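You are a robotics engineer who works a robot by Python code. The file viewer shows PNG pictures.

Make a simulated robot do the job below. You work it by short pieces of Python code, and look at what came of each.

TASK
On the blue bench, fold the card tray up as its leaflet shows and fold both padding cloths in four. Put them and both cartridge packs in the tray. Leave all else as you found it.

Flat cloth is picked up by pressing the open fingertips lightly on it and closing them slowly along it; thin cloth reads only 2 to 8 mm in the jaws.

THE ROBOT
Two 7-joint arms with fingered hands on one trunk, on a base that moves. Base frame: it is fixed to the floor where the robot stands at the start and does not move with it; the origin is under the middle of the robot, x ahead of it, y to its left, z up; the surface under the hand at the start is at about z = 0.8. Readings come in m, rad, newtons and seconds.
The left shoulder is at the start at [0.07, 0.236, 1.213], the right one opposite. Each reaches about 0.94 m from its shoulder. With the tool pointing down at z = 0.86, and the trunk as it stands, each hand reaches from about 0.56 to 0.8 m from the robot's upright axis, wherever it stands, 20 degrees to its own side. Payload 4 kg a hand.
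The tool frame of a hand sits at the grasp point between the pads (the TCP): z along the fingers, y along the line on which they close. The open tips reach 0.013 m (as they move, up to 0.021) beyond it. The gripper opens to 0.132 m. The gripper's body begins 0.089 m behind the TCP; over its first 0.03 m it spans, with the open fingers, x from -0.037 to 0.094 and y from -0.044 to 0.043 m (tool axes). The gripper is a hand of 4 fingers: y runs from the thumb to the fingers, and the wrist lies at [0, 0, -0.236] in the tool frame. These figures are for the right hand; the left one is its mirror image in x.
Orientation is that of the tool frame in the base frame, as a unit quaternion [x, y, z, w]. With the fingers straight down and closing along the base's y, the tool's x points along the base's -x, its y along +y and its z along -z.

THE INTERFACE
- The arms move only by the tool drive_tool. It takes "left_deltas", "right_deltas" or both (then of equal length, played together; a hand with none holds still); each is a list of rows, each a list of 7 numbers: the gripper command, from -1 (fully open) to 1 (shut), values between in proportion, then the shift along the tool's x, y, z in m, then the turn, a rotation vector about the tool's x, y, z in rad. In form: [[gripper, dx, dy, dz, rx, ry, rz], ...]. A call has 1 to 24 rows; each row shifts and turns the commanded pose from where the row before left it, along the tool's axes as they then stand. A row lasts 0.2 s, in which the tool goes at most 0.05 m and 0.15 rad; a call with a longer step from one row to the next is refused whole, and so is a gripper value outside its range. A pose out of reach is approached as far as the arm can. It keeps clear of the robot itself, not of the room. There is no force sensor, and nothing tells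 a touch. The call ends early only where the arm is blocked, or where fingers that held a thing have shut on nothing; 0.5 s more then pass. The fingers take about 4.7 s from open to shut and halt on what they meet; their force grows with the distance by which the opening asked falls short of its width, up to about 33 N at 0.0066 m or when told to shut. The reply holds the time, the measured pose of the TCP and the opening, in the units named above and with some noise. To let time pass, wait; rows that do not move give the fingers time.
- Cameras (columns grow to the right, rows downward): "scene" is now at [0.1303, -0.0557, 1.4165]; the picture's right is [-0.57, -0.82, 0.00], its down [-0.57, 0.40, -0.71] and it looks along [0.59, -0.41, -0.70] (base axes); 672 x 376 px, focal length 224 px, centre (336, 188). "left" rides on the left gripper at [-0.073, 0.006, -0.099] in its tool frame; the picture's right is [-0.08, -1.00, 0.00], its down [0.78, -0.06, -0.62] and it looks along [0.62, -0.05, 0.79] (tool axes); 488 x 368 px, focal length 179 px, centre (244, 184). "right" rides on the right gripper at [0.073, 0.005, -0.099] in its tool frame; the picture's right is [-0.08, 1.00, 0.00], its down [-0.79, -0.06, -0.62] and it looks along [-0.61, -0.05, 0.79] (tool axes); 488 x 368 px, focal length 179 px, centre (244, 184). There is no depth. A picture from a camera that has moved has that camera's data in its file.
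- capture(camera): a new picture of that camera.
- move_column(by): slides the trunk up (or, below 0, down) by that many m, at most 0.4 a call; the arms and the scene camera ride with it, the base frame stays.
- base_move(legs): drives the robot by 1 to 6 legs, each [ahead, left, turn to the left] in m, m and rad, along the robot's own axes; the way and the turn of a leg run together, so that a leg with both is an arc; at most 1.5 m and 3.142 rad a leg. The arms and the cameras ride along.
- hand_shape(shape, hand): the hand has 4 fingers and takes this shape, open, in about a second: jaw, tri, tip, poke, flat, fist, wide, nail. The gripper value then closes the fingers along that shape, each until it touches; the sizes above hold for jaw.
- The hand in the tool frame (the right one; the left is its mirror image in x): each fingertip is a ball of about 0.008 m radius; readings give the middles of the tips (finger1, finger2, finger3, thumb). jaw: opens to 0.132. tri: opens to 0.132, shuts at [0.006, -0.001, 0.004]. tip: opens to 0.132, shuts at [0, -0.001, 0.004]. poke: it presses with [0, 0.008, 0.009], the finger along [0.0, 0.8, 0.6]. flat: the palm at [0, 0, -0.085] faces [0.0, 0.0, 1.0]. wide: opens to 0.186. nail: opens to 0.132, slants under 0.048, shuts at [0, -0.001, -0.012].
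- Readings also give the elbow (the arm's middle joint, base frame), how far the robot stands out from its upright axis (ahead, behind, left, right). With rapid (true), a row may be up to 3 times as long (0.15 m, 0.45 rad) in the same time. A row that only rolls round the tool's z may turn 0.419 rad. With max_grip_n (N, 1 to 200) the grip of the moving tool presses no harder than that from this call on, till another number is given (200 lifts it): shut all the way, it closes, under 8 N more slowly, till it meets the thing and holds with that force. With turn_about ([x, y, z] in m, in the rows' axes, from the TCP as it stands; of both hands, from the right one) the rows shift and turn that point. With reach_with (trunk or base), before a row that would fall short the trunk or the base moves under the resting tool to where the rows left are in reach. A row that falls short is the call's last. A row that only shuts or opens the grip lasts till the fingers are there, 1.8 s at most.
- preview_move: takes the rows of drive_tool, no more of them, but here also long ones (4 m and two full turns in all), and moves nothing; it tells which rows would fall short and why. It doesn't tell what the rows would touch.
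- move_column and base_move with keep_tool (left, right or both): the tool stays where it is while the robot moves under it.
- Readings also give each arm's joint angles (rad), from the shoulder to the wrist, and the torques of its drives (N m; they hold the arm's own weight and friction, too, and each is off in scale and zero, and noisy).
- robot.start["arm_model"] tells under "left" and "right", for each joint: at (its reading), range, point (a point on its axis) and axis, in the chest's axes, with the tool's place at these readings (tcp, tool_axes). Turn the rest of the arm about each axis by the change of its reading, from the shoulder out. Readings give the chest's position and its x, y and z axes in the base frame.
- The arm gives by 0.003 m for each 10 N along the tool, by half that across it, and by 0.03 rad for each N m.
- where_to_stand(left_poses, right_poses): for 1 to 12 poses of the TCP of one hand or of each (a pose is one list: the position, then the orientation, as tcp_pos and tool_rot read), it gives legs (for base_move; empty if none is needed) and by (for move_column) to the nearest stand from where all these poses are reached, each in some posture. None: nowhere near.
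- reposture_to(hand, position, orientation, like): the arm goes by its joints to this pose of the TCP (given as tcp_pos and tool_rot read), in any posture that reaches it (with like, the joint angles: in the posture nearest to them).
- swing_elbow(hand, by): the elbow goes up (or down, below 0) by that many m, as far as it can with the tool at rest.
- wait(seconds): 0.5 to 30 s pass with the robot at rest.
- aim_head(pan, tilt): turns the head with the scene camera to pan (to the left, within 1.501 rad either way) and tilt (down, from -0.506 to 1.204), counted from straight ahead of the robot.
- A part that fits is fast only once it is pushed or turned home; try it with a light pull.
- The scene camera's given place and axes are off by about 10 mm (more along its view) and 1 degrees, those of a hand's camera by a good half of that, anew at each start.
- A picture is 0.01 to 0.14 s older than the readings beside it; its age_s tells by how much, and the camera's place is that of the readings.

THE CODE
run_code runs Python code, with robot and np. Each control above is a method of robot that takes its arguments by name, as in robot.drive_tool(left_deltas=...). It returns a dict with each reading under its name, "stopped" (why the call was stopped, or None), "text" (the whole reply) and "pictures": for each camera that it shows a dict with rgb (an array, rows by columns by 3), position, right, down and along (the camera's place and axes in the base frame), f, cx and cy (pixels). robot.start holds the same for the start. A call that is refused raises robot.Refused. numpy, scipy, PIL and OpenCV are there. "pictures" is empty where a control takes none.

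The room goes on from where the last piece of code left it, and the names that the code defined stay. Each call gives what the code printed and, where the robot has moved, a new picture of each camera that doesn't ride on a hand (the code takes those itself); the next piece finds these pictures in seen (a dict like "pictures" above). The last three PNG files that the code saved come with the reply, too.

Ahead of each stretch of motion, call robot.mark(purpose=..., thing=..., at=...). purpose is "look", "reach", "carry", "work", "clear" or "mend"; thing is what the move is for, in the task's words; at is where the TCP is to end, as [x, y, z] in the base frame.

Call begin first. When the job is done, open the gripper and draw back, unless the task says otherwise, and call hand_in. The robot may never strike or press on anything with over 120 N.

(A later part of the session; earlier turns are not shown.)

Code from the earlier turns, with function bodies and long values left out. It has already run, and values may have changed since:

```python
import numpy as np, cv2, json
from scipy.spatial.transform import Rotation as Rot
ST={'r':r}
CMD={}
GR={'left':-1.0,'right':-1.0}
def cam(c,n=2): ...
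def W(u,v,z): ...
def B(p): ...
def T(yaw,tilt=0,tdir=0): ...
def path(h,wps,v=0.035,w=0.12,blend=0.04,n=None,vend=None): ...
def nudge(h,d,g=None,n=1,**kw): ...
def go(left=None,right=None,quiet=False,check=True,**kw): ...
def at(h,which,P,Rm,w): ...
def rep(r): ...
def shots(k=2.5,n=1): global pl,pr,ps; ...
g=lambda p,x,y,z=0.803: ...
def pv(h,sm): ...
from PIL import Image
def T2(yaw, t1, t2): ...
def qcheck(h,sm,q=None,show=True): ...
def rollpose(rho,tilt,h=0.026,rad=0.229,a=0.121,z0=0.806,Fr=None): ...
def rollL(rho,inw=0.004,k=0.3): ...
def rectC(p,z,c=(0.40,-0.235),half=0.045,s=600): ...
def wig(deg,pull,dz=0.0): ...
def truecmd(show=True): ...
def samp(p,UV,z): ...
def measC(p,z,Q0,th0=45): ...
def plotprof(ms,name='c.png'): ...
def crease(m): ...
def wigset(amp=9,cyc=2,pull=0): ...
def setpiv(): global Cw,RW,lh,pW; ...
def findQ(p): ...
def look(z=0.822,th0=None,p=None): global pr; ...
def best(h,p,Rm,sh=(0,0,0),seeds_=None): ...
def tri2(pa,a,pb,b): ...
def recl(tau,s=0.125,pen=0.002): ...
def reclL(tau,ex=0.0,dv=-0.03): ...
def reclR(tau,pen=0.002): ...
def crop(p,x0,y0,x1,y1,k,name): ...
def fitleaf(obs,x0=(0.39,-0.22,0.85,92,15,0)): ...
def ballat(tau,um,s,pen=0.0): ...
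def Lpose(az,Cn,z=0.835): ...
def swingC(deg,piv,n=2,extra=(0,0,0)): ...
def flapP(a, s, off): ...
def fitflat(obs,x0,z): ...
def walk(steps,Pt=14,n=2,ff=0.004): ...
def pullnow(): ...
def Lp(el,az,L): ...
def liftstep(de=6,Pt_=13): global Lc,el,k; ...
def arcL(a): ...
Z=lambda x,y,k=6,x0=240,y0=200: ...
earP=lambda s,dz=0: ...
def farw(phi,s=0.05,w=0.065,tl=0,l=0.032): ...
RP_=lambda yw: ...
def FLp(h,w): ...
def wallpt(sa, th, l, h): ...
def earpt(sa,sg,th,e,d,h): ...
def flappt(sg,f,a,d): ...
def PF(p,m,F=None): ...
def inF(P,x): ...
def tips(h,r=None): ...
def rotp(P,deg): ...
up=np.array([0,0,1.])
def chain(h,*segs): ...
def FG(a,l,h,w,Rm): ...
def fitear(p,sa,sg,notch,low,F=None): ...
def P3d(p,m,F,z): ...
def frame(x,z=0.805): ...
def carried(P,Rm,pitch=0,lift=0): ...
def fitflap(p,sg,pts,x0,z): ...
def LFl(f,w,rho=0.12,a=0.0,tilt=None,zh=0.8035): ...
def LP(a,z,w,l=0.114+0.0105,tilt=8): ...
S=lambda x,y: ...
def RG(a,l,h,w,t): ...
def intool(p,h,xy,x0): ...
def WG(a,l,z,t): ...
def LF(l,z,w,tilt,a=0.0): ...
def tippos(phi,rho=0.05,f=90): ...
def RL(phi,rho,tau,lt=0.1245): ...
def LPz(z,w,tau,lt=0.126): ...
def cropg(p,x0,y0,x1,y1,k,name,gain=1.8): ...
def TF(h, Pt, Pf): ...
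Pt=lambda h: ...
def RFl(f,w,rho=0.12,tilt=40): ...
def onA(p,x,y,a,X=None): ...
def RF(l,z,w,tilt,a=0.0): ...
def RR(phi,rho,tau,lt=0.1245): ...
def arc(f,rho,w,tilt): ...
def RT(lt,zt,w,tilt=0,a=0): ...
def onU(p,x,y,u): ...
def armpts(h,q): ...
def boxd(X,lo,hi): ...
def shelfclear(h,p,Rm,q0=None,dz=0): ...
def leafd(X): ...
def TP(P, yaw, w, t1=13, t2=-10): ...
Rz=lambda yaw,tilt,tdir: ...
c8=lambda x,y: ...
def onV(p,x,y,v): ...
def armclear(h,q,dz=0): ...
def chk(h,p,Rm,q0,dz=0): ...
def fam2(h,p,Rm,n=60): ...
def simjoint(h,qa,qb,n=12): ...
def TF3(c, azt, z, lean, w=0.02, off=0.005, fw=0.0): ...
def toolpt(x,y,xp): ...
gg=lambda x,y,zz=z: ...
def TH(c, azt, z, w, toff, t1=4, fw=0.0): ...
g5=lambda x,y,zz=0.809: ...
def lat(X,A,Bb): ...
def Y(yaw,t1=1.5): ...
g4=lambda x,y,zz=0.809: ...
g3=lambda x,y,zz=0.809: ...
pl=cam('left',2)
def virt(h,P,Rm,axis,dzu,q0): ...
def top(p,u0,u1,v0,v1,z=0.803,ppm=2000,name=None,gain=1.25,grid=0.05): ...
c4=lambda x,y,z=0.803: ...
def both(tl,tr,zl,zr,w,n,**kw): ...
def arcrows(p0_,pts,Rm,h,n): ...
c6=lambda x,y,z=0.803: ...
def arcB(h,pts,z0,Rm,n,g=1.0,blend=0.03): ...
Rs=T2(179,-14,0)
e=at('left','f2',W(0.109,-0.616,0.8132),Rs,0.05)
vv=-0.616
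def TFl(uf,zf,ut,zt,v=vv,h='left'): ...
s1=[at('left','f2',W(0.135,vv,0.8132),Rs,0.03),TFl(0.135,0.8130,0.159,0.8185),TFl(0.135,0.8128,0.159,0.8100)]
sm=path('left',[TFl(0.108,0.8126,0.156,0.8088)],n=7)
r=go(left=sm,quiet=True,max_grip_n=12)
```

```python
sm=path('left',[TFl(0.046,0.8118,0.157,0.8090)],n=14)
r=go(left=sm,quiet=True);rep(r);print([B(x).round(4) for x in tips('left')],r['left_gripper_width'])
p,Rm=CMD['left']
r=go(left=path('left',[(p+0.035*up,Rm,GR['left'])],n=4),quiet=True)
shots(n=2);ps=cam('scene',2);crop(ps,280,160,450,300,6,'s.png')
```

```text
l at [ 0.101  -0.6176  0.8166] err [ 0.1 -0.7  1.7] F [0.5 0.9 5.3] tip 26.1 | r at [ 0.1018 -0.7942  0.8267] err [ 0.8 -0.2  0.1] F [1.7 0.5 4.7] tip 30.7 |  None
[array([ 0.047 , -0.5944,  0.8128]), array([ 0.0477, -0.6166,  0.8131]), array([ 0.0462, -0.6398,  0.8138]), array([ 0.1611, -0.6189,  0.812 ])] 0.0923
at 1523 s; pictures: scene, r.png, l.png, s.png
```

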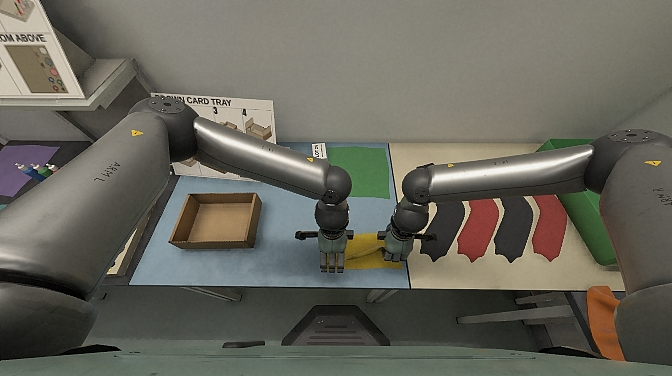

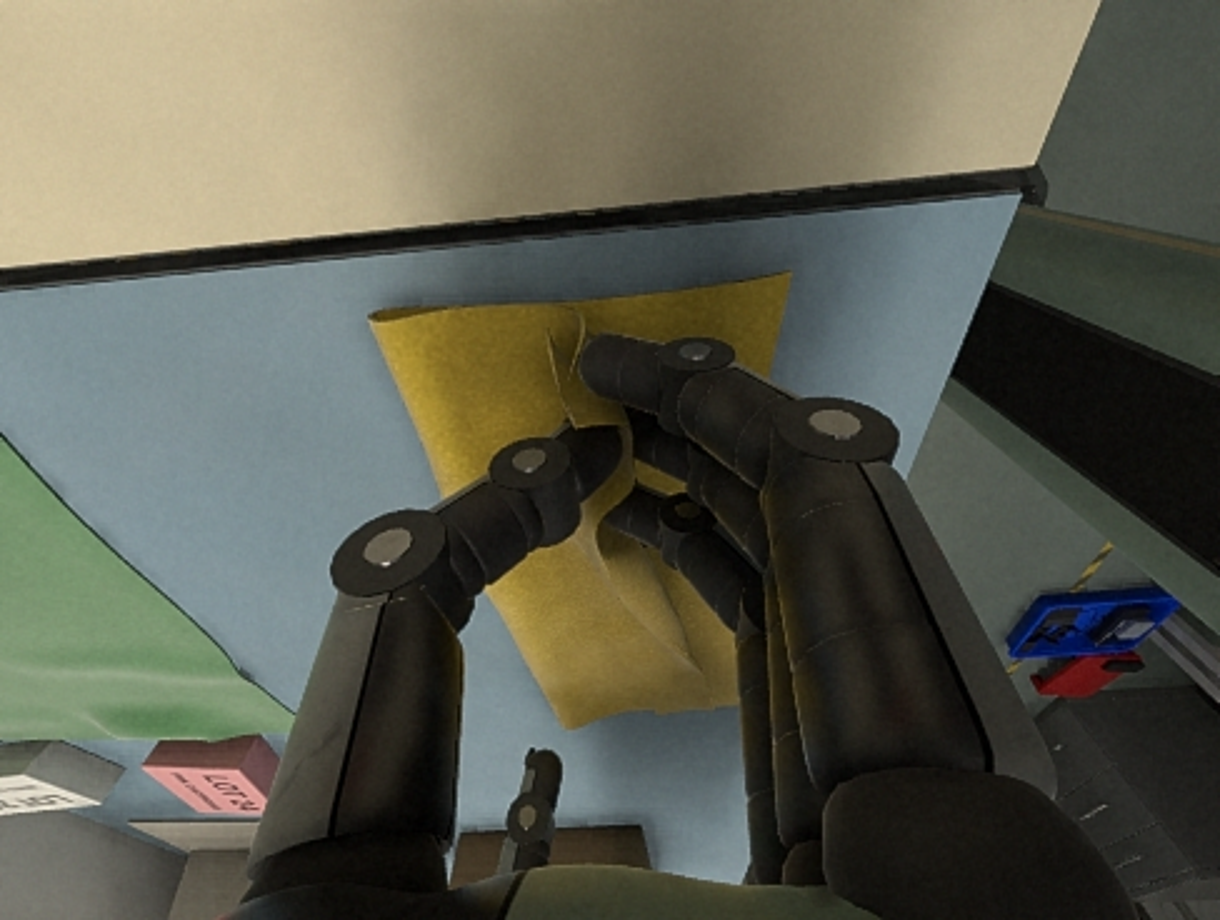

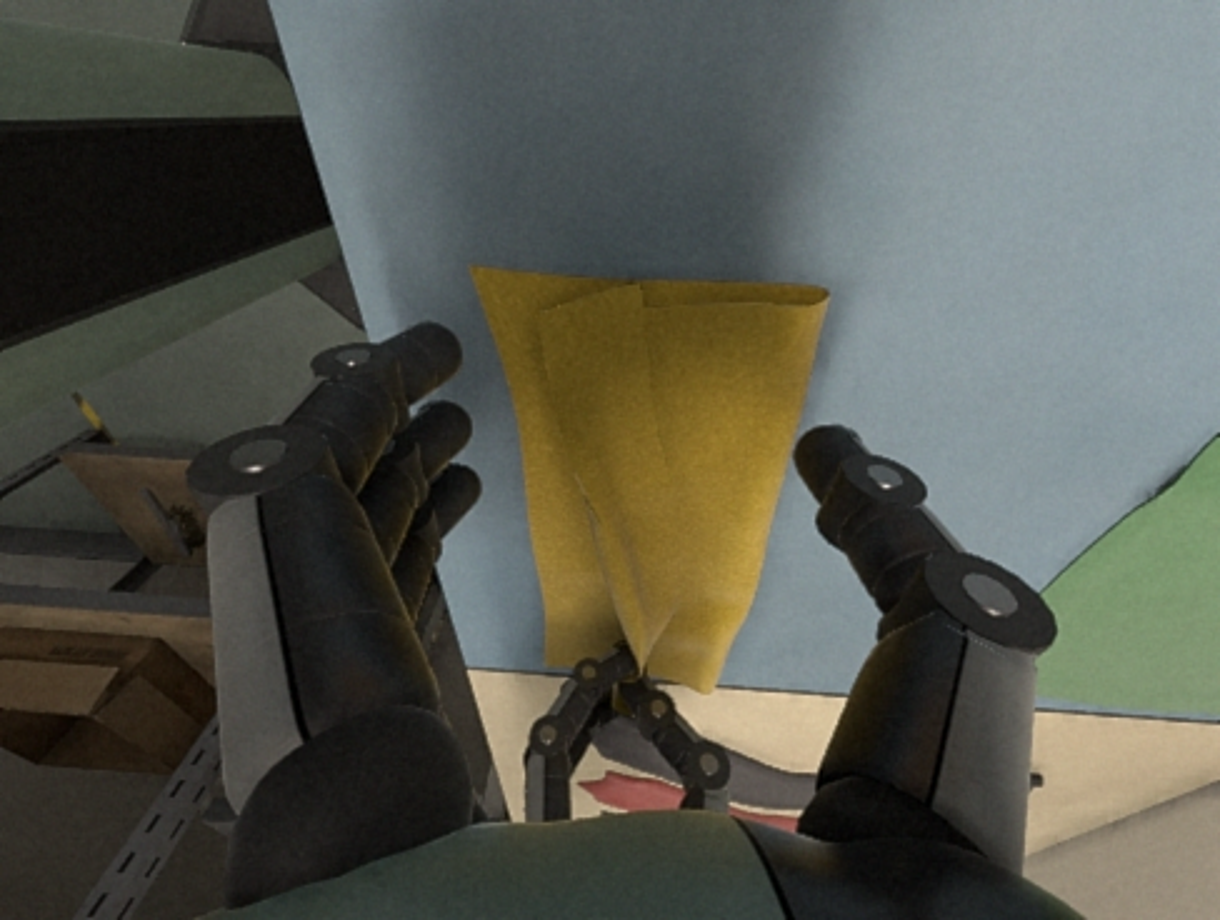

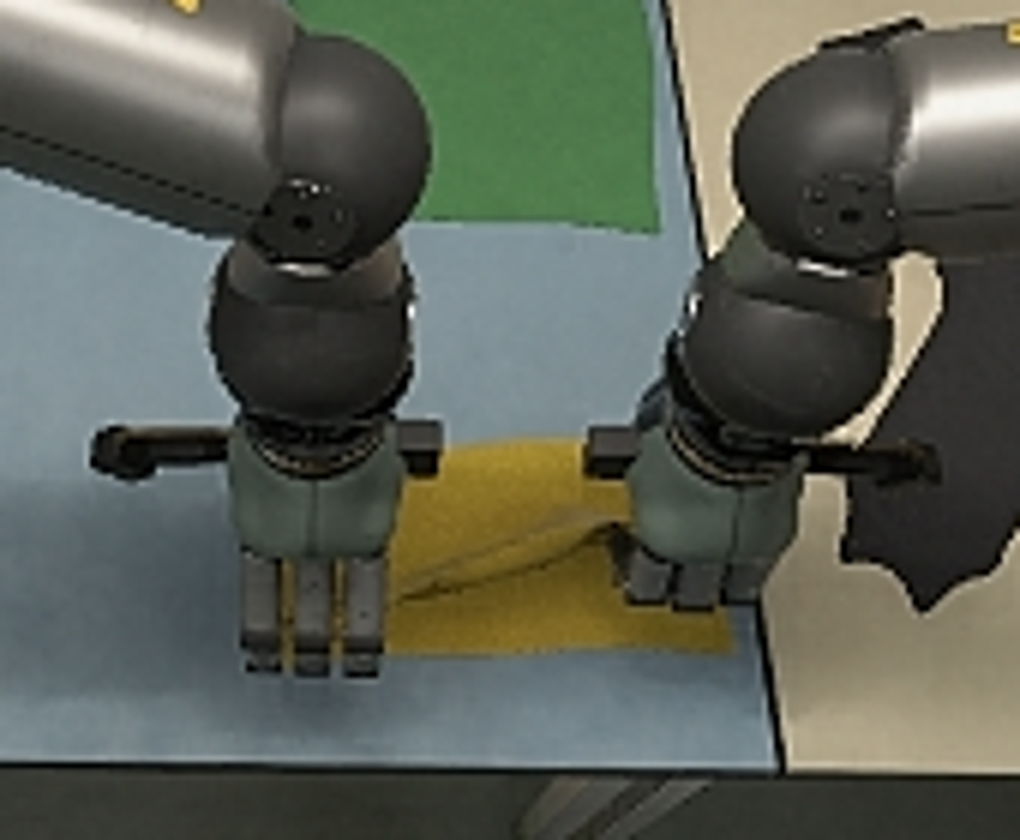

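```python
for xy in ((640,285),(668,465),(541,312),(580,480),(830,291),(471,266),(790,450)):print(xy,g(pl,*xy,0.805).round(3))
vv=-0.618
e=TFl(0.0985,0.8105,0.146,0.8085,v=vv)
sm=chain('left',([(e[0]+0.012*up,e[1],e[2])],dict(n=8)),([e],dict(n=3)))
rl0=r
r=go(left=sm,quiet=True,max_grip_n=12);rep(r);print([B(x).round(4) for x in tips('left')],r['left_gripper_width'])
sm=path('left',[TFl(0.070,0.8105,0.147,0.8085,v=vv)],n=7)
r=go(left=sm,quiet=True);rep(r);print([B(x).round(4) for x in tips('left')],r['left_gripper_width'])
shots(n=2)
```

```text
(640, 285) [ 0.101 -0.584  0.805]
(668, 465) [ 0.119 -0.655  0.805]
(541, 312) [ 0.07  -0.595  0.805]
(580, 480) [ 0.082 -0.666  0.805]
(830, 291) [ 0.16  -0.583  0.805]
(471, 266) [ 0.049 -0.582  0.805]
(790, 450) [ 0.165 -0.644  0.805]
l at [ 0.1233 -0.6196  0.816 ] err [ 1.5 -1.2  2. ] F [-0.5  0.2  6.2] tip 38.8 | r at [ 0.1017 -0.7942  0.8265] err [ 0.7 -0.2 -0.1] F [ 1.9 -0.1  5.3] tip 30.7 |  None
[array([ 0.1035, -0.5962,  0.8134]), array([ 0.1015, -0.6189,  0.8132]), array([ 0.1022, -0.6427,  0.8135]), array([ 0.1413, -0.6199,  0.8139])] 0.0286
l at [ 0.1086 -0.6206  0.8174] err [ 0.7 -1.9  3.4] F [-0.7  0.1  7.9] tip 17.0 | r at [ 0.1017 -0.7941  0.8266] err [ 0.7 -0.1 -0. ] F [1.7 0.5 3. ] tip 30.7 |  None
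[array([ 0.067 , -0.5968,  0.813 ]), array([ 0.07  , -0.6193,  0.8134]), array([ 0.0708, -0.6429,  0.8135]), array([ 0.1563, -0.6214,  0.8123])] 0.0697
at 1528 s; pictures: scene, r.png, l.png
```

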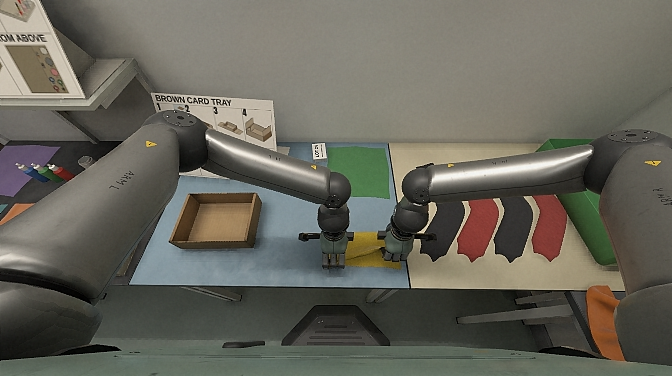

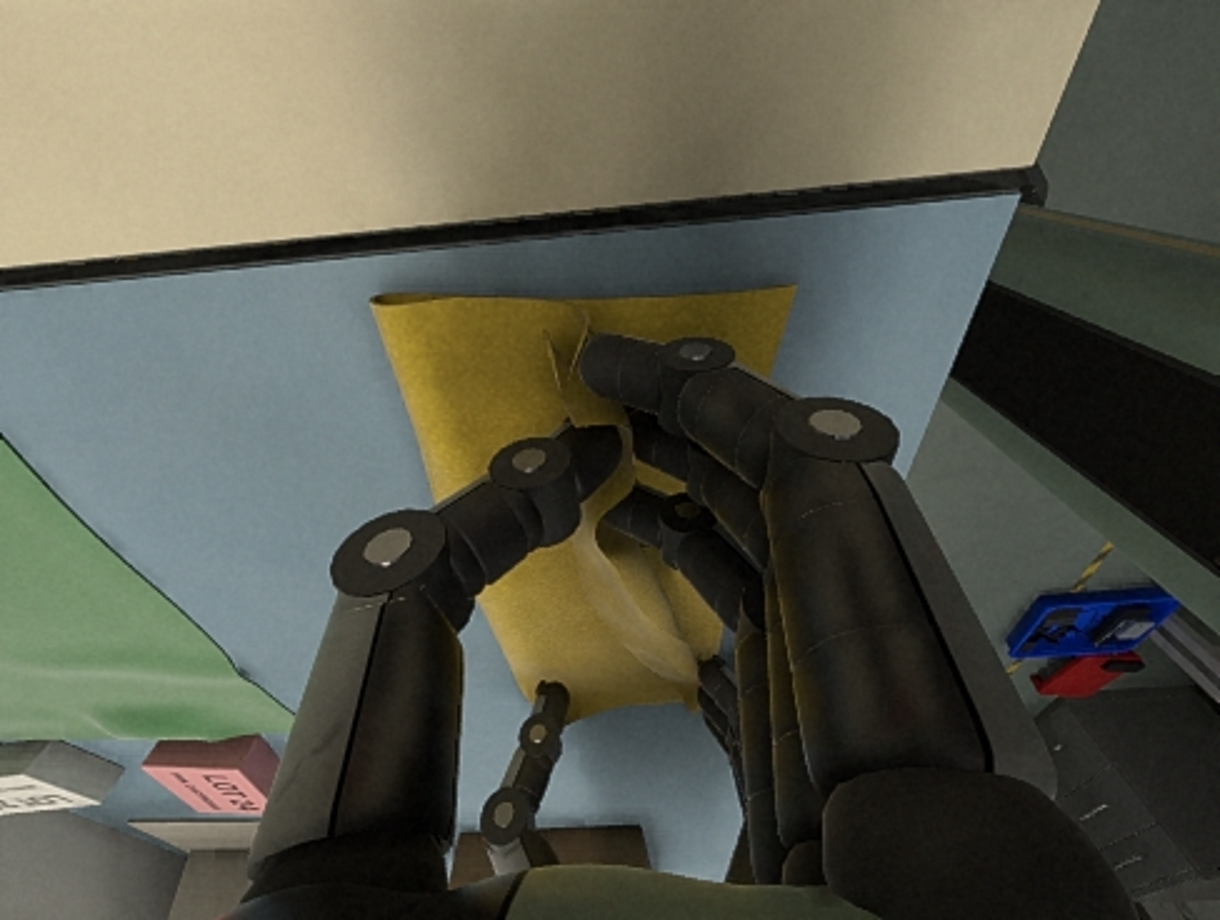

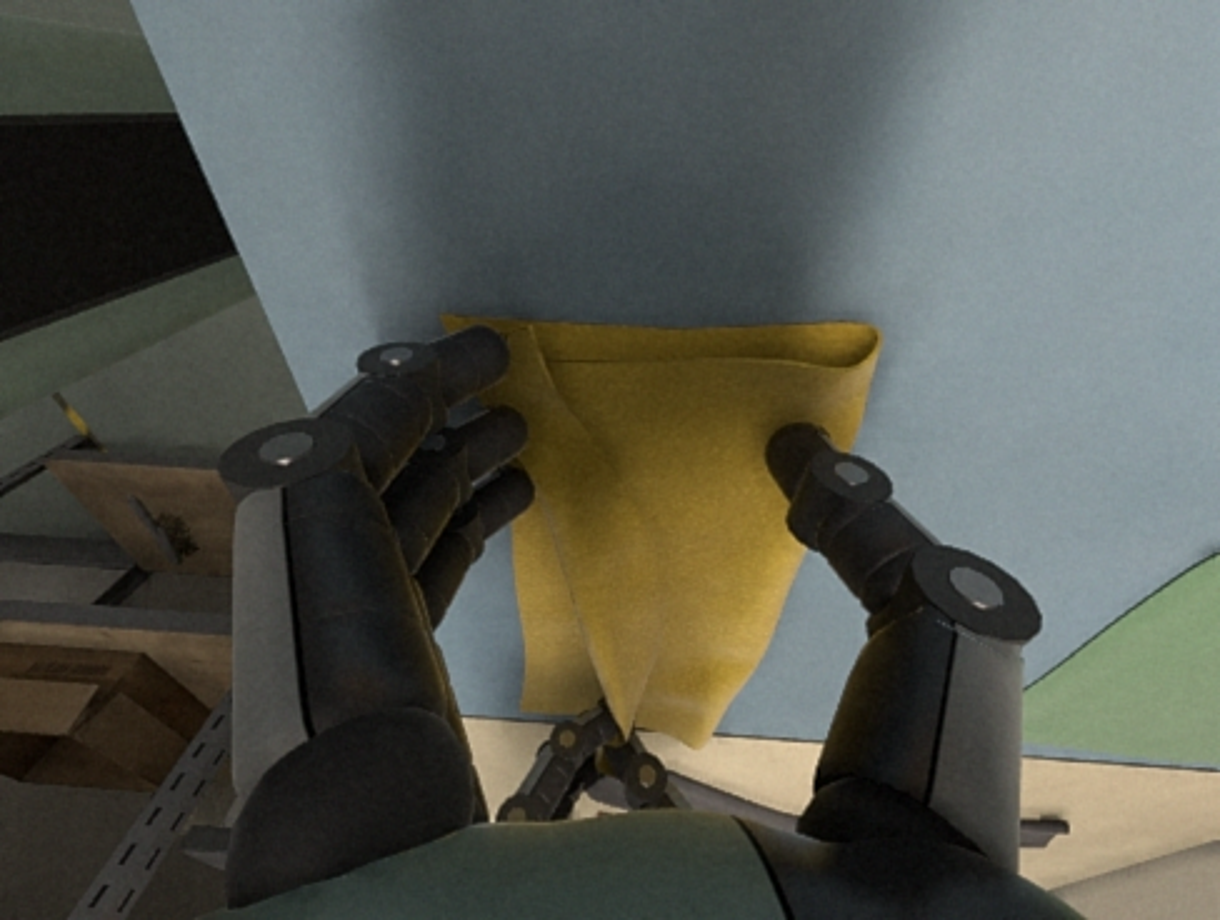

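```python
import inspect,time
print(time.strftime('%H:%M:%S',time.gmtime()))
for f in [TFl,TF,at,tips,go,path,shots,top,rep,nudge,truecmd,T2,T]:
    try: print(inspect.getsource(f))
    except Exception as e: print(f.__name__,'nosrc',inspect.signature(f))
ps=cam('scene','s0.png')
crop(ps,280,160,450,300,6,'s.png')
shots()
print(tips('left'),tips('right'))
```

```text
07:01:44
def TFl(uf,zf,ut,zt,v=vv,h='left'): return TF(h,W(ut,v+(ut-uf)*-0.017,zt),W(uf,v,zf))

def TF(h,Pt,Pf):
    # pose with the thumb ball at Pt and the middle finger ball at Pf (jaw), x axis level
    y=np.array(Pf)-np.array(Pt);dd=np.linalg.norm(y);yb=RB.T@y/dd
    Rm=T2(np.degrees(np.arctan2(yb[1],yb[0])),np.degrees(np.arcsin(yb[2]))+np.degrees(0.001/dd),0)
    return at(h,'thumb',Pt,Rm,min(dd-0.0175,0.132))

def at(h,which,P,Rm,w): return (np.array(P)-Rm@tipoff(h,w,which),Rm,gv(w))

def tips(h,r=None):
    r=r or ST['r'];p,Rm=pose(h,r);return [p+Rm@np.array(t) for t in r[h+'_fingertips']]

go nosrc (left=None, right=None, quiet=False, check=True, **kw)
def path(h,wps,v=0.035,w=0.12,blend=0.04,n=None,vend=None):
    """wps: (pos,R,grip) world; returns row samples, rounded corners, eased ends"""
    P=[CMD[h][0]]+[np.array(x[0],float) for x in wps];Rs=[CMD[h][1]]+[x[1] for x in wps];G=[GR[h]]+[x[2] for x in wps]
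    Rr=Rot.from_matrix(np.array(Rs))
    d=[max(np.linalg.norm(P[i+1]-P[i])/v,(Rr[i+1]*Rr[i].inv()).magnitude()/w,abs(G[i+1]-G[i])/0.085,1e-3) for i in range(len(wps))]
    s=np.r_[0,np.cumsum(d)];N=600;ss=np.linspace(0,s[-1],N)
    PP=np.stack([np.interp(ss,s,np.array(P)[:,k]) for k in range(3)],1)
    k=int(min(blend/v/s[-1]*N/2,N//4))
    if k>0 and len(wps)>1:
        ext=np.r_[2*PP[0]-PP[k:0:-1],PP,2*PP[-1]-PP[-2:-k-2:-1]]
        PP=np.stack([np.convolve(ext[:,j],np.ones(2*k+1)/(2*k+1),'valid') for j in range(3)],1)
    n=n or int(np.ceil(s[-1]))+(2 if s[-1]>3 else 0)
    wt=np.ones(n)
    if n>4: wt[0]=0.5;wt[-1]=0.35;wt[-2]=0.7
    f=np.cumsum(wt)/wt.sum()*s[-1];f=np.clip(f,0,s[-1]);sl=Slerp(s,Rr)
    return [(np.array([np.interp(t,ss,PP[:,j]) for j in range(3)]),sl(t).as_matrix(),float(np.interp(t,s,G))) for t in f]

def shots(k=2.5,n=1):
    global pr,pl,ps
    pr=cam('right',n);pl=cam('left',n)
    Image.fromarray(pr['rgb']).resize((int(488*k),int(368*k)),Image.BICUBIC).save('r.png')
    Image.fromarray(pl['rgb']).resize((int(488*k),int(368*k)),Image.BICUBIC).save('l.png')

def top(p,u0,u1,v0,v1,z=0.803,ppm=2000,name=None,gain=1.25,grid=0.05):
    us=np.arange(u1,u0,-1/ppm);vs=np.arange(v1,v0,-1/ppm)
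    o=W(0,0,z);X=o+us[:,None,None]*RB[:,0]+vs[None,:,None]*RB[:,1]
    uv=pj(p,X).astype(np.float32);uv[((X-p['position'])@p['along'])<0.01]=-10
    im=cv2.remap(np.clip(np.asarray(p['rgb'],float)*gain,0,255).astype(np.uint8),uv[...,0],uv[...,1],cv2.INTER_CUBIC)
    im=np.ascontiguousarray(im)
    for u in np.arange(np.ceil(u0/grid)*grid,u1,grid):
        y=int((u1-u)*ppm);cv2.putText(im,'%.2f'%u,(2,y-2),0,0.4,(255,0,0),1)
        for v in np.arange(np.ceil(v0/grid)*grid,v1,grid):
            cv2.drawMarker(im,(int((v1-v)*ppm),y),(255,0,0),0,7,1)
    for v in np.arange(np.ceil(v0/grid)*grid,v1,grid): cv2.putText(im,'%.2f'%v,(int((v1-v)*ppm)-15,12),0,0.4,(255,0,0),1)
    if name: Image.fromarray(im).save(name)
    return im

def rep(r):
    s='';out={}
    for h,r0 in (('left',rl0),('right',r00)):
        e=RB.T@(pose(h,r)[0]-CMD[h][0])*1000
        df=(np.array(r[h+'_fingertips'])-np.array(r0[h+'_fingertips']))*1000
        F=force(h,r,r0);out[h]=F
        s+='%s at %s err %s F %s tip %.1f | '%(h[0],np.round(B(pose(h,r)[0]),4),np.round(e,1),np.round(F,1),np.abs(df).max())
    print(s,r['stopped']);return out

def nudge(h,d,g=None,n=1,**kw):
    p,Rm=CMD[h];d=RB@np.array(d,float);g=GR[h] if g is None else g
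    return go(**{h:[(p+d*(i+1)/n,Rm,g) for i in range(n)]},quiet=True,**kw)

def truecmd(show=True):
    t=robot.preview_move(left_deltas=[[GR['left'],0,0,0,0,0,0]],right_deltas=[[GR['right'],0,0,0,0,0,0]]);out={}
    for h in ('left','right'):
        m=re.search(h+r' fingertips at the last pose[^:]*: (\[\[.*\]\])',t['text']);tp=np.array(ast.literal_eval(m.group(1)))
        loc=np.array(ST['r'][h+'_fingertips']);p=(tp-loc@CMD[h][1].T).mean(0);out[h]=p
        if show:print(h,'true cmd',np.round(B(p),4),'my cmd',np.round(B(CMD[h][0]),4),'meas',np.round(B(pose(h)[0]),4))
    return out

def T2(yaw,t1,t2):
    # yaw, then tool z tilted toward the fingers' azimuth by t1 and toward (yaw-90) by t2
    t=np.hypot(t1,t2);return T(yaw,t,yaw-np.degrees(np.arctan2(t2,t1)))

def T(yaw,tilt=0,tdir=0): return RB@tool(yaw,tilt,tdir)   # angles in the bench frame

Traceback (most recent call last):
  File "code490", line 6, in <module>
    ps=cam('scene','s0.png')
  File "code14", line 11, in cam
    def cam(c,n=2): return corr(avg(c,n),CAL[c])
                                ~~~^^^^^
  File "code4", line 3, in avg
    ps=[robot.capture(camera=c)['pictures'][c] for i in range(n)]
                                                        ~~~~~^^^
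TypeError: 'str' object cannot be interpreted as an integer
at 1528 s; pictures: none, as the robot has not moved
```

```python
ps=cam('scene',2)
crop(ps,280,160,450,300,6,'s.png')
shots()
for h in ('left','right'): print(h,[np.round(B(t),4) for t in tips(h)],GR[h])
rep(ST['r'])
```

```text
left [array([ 0.067 , -0.5968,  0.813 ]), array([ 0.07  , -0.6193,  0.8134]), array([ 0.0708, -0.6429,  0.8135]), array([ 0.1563, -0.6214,  0.8123])] 0.09792285466216333
right [array([ 0.0985, -0.8177,  0.8237]), array([ 0.0893, -0.7937,  0.8212]), array([ 0.0987, -0.7708,  0.824 ]), array([ 0.107 , -0.7947,  0.8253])] 1.0
l at [ 0.1086 -0.6206  0.8174] err [ 0.7 -1.9  3.4] F [-0.7  0.1  7.9] tip 17.0 | r at [ 0.1017 -0.7941  0.8266] err [ 0.7 -0.1 -0. ] F [1.7 0.5 3. ] tip 30.7 |  None
at 1528 s; pictures: s.png, r.png, l.png
```

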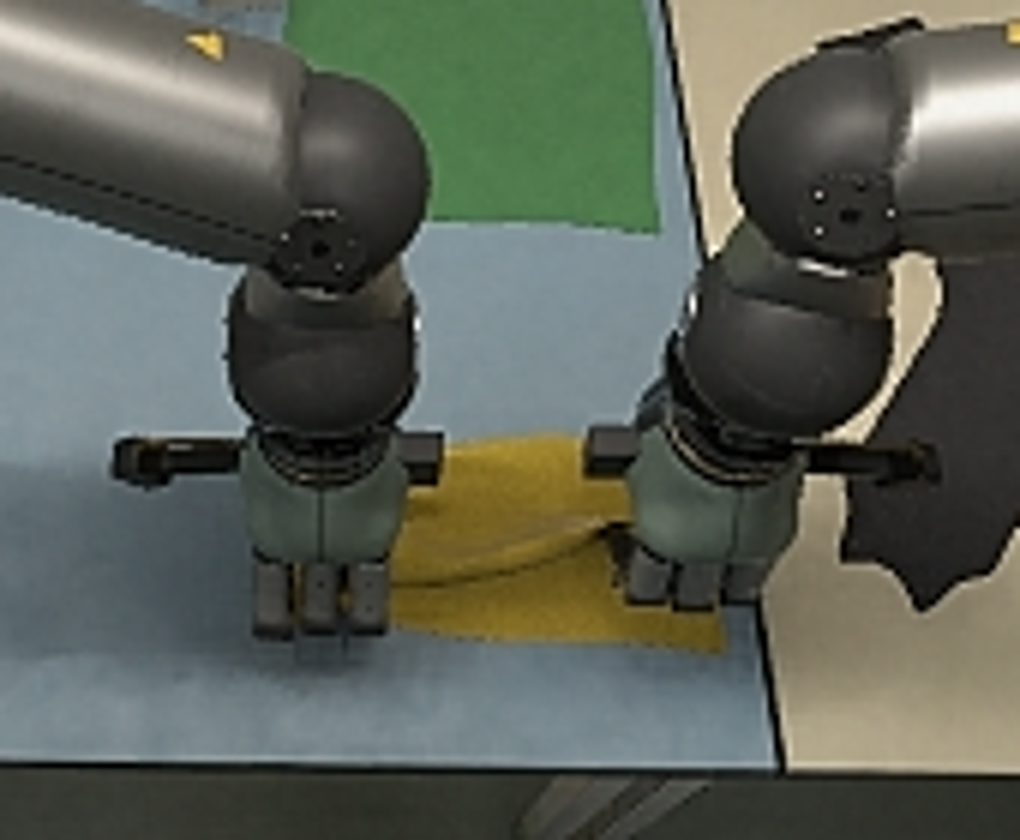

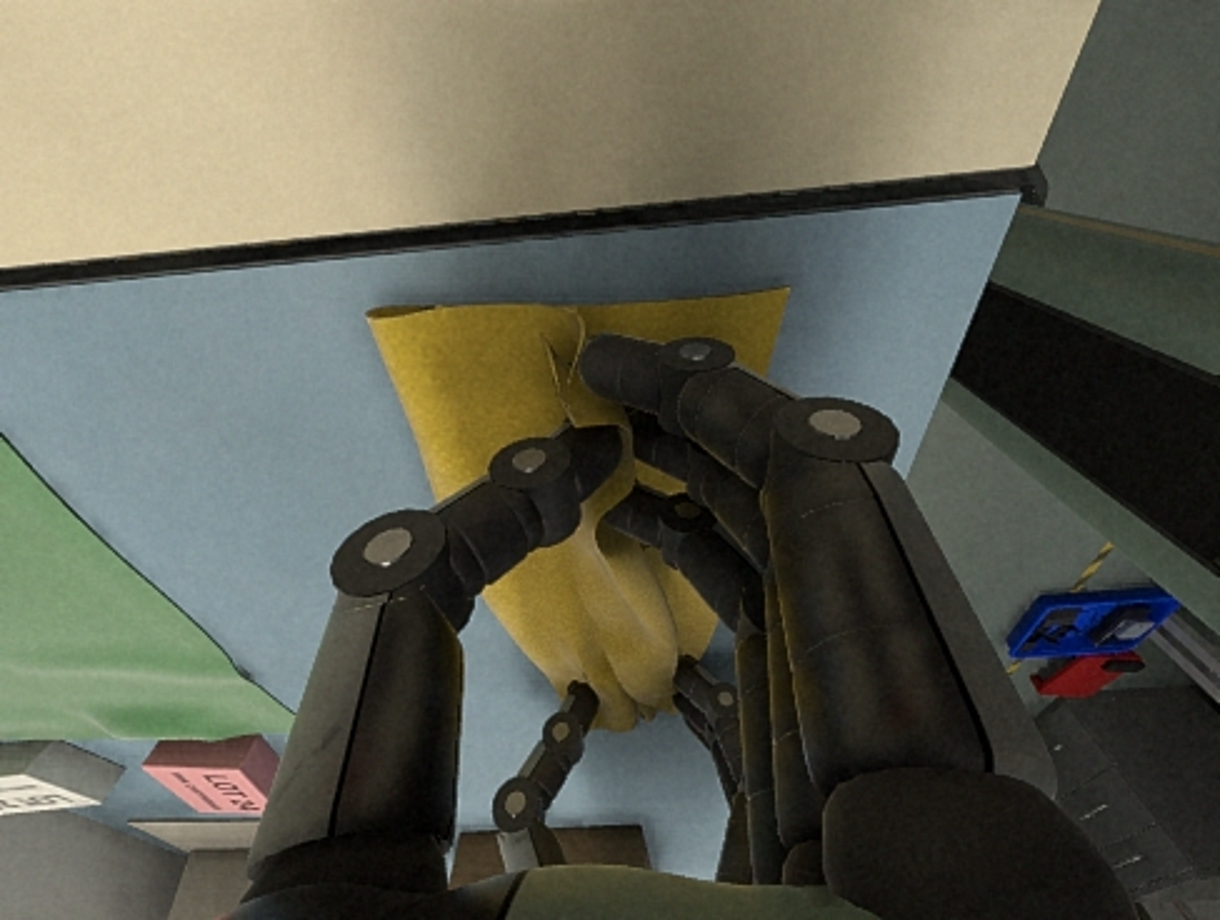

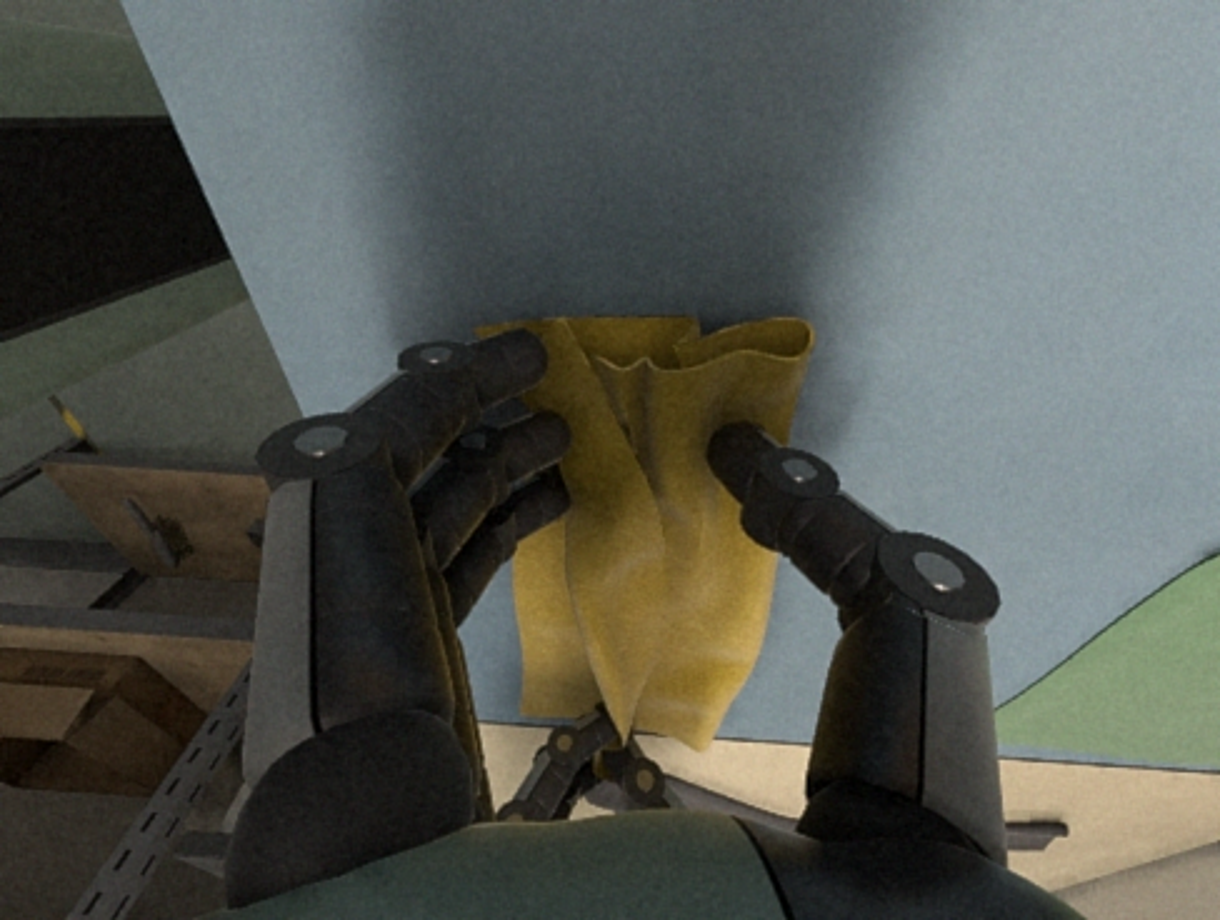

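```python
pl=cam('left',6);pr=cam('right',6)
cropg(pl,180,110,340,200,7,'l.png') if False else None
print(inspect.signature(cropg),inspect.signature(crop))
im=np.clip(np.asarray(pl['rgb'],float)*2.0,0,255).astype(np.uint8)
Image.fromarray(im[110:230,180:340]).resize((1280,960),Image.LANCZOS).save('l.png')
im=np.clip(np.asarray(pr['rgb'],float)*1.6,0,255).astype(np.uint8)
Image.fromarray(im[100:300,135:330]).resize((1170,1200),Image.LANCZOS).save('r.png')
```

```text
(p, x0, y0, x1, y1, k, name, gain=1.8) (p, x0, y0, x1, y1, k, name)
at 1528 s; pictures: l.png, r.png
```

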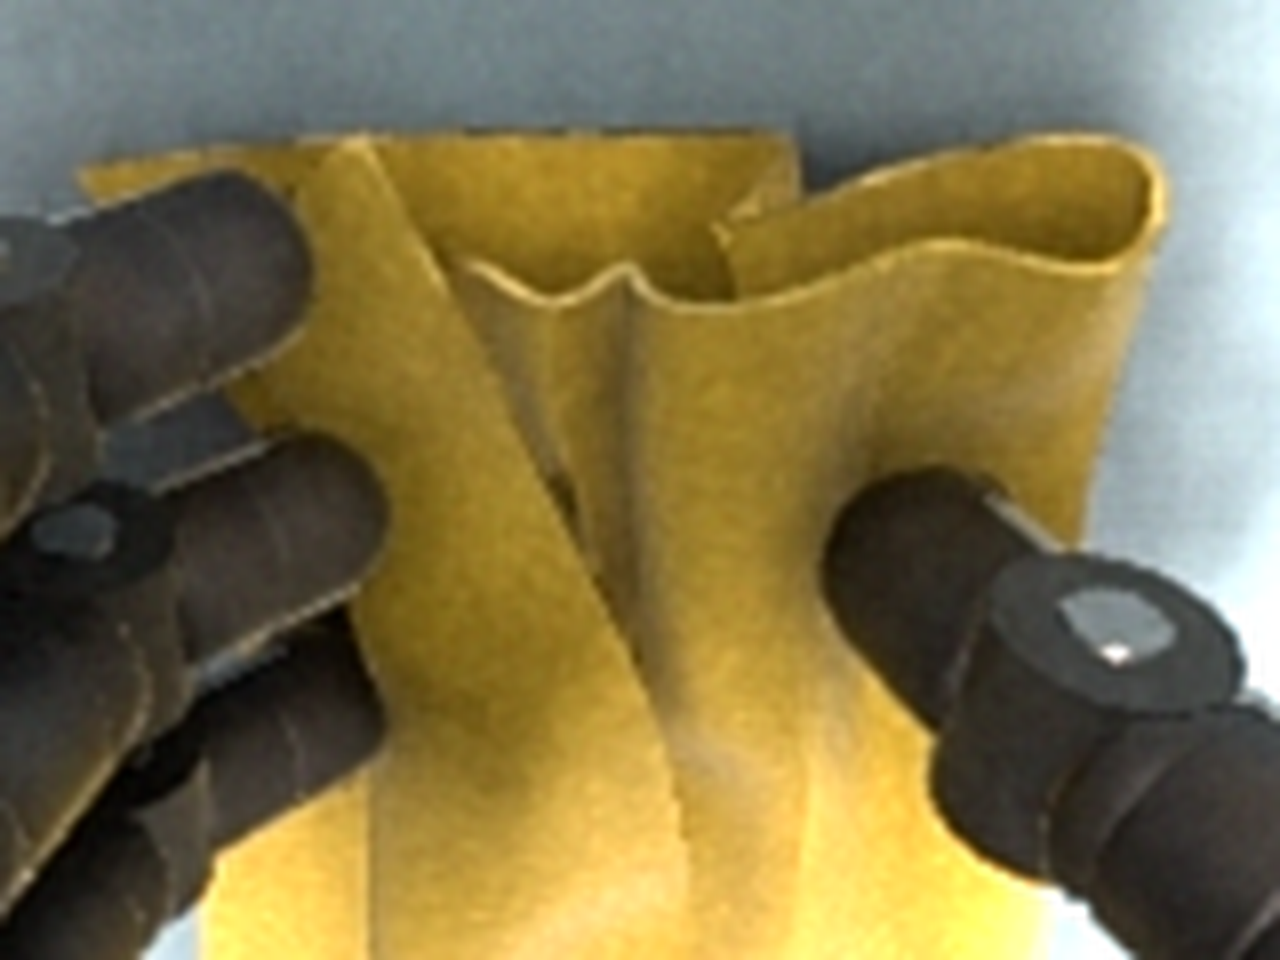

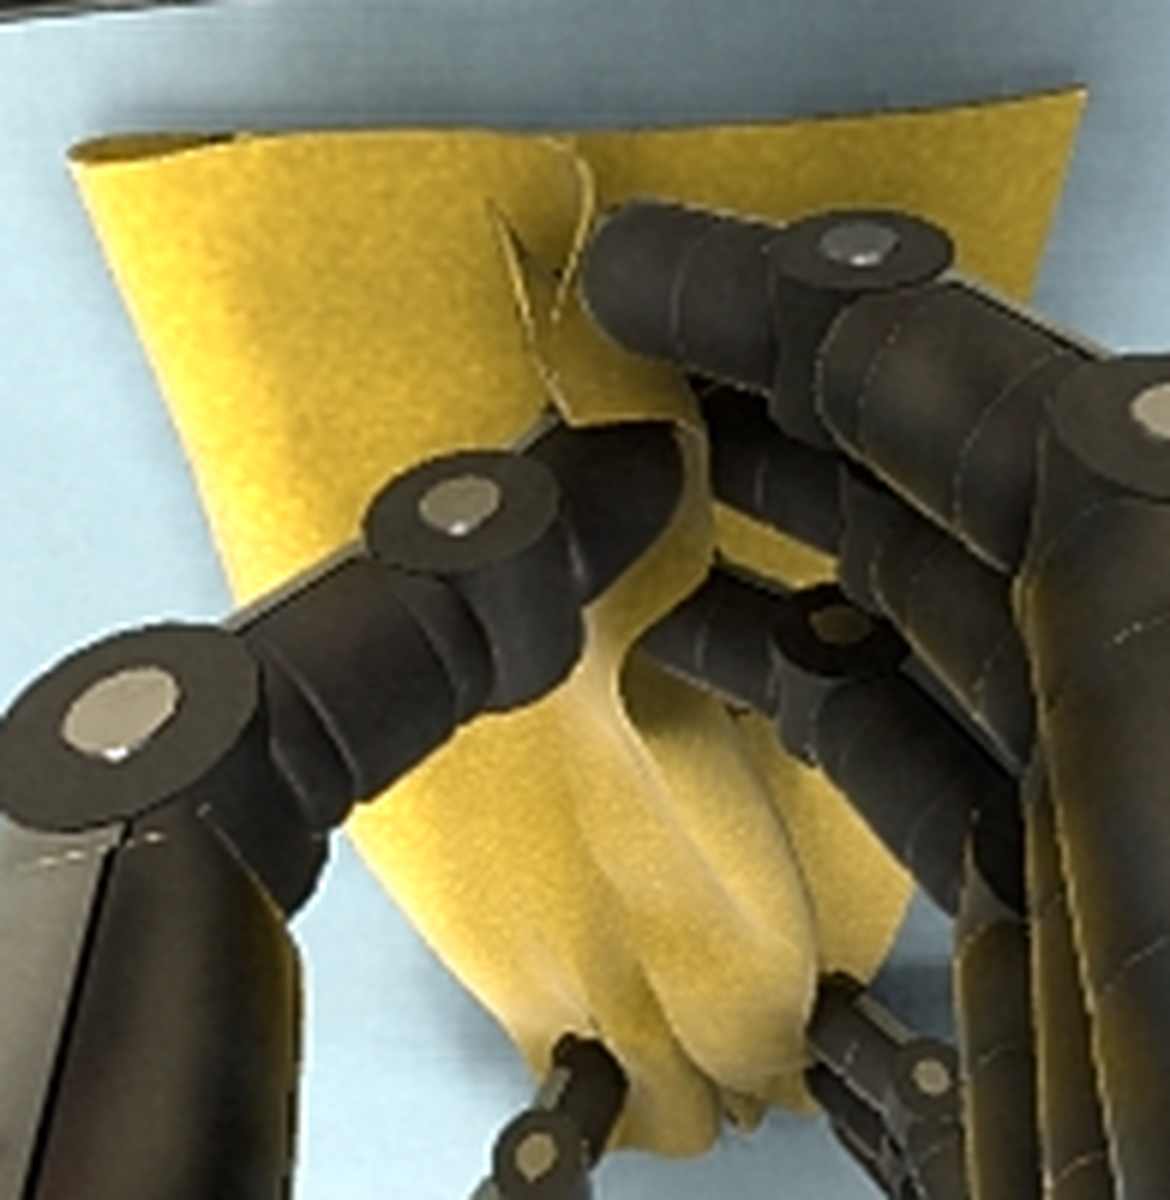

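```python
robot.mark(purpose='work',thing='yellow padding cloth',at=list(W(0.10,-0.621,0.815)))
print(vv)
rows=[TFl(uf,0.8105,0.156,0.8085) for uf in (0.063,0.057,0.051,0.046)]
r=go(left=rows,quiet=True);rep(r)
pl=cam('left',4)
im=np.clip(np.asarray(pl['rgb'],float)*2.0,0,255).astype(np.uint8)
Image.fromarray(im[100:320,160:360]).resize((1000,1100),Image.LANCZOS).save('l.png')
print([np.round(B(t),4) for t in tips('left')])
```

```text
-0.618
Traceback (most recent call last):
  File "code493", line 4, in <module>
    r=go(left=rows,quiet=True);rep(r)
TypeError: 'list' object is not callable
at 1528 s; pictures: none, as the robot has not moved
```

```python
import gc, types
def rows(h,sm,start=None):
    p,Rm=start or CMD[h];out=[]
    for q,Q,g_ in sm:
        out.append([float(np.clip(g_,-1,1))]+list(map(float,Rm.T@(q-p)))+list(map(float,Rot.from_matrix(Rm.T@Q).as_rotvec())));p,Rm=q,Q
    return out
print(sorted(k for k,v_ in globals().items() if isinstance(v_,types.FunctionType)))
sm_=[TFl(uf,0.8105,0.156,0.8085) for uf in (0.063,0.057,0.051,0.046)]
print(np.round(rows('left',sm_),4))
r=go(left=sm_,quiet=True);rep(r)
def zl(name='l.png',box=(160,100,360,320),k=5,gain=2.0,n=4):
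    global pl
    pl=cam('left',n);im=np.clip(np.asarray(pl['rgb'],float)*gain,0,255).astype(np.uint8)
    Image.fromarray(im[box[1]:box[3],box[0]:box[2]]).resize(((box[2]-box[0])*k,(box[3]-box[1])*k),Image.LANCZOS).save(name)
def zr(name='r.png',box=(130,100,330,320),k=5,gain=1.5,n=4):
    global pr
    pr=cam('right',n);im=np.clip(np.asarray(pr['rgb'],float)*gain,0,255).astype(np.uint8)
    Image.fromarray(im[box[1]:box[3],box[0]:box[2]]).resize(((box[2]-box[0])*k,(box[3]-box[1])*k),Image.LANCZOS).save(name)
zl()
print([np.round(B(t),4) for t in tips('left')])
```

```text
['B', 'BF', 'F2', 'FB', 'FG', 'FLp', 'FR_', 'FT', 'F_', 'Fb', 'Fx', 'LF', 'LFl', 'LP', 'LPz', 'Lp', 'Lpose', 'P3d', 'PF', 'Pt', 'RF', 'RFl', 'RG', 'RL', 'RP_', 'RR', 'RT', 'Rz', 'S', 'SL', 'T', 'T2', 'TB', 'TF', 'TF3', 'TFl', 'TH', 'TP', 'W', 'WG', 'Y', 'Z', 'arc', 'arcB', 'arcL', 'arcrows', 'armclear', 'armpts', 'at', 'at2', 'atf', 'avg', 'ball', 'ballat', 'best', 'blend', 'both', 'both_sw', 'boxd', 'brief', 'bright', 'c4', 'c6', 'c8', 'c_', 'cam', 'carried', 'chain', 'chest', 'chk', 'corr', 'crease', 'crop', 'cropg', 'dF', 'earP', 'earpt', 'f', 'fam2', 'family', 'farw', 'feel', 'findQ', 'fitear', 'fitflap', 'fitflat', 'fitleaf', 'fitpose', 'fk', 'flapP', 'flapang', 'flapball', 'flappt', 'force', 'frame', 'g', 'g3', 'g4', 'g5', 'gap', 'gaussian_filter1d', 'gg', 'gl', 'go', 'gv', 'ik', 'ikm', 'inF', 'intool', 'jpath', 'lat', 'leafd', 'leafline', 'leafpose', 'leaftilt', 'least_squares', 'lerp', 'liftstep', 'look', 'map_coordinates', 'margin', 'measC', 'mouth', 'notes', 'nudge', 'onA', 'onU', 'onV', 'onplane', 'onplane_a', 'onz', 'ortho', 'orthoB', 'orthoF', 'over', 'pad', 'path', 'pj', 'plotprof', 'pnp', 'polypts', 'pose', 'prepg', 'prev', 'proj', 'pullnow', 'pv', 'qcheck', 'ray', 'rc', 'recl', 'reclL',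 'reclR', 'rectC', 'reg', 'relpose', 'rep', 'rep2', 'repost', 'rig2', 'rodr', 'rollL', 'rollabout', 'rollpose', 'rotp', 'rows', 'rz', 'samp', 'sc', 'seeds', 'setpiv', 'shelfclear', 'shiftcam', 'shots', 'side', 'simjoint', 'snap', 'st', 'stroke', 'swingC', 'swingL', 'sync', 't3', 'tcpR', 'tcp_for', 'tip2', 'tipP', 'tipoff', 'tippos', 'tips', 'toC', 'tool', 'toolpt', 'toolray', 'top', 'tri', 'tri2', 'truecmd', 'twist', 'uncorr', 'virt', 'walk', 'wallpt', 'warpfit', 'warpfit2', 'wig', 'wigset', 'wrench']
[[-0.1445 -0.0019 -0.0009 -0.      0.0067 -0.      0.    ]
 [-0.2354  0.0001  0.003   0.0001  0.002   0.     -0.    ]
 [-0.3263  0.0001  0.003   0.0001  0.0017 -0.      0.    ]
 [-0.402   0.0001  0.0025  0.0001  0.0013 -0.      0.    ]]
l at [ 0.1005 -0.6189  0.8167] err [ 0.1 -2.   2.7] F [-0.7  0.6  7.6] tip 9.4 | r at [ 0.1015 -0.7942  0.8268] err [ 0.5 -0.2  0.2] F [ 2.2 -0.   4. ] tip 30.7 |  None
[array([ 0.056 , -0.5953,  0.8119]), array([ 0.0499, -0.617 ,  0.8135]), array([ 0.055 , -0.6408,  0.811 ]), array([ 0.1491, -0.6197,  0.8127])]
at 1530 s; pictures: scene, l.png
```

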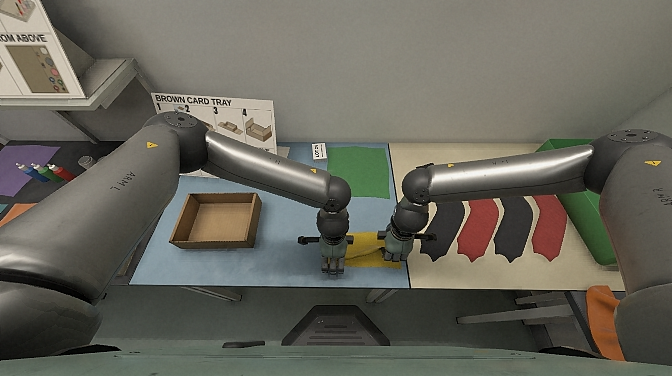

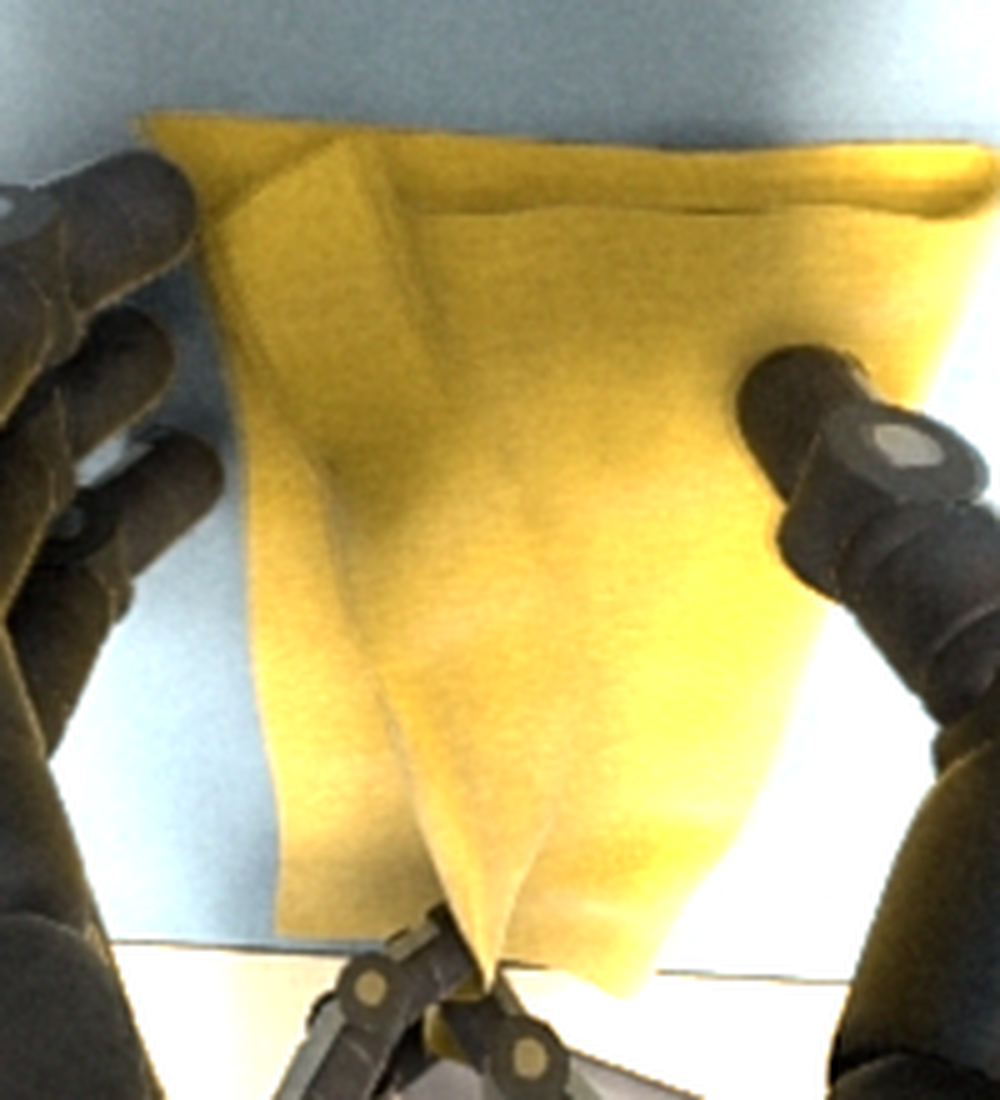

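```python
zl(box=(160,110,280,230),k=8,gain=1.5,n=8)
zr(box=(200,200,320,310),k=9,gain=1.3,n=8)
ps=cam('scene',6);crop(ps,300,220,420,290,9,'s.png')
```

```text
at 1530 s; pictures: l.png, r.png, s.png
```

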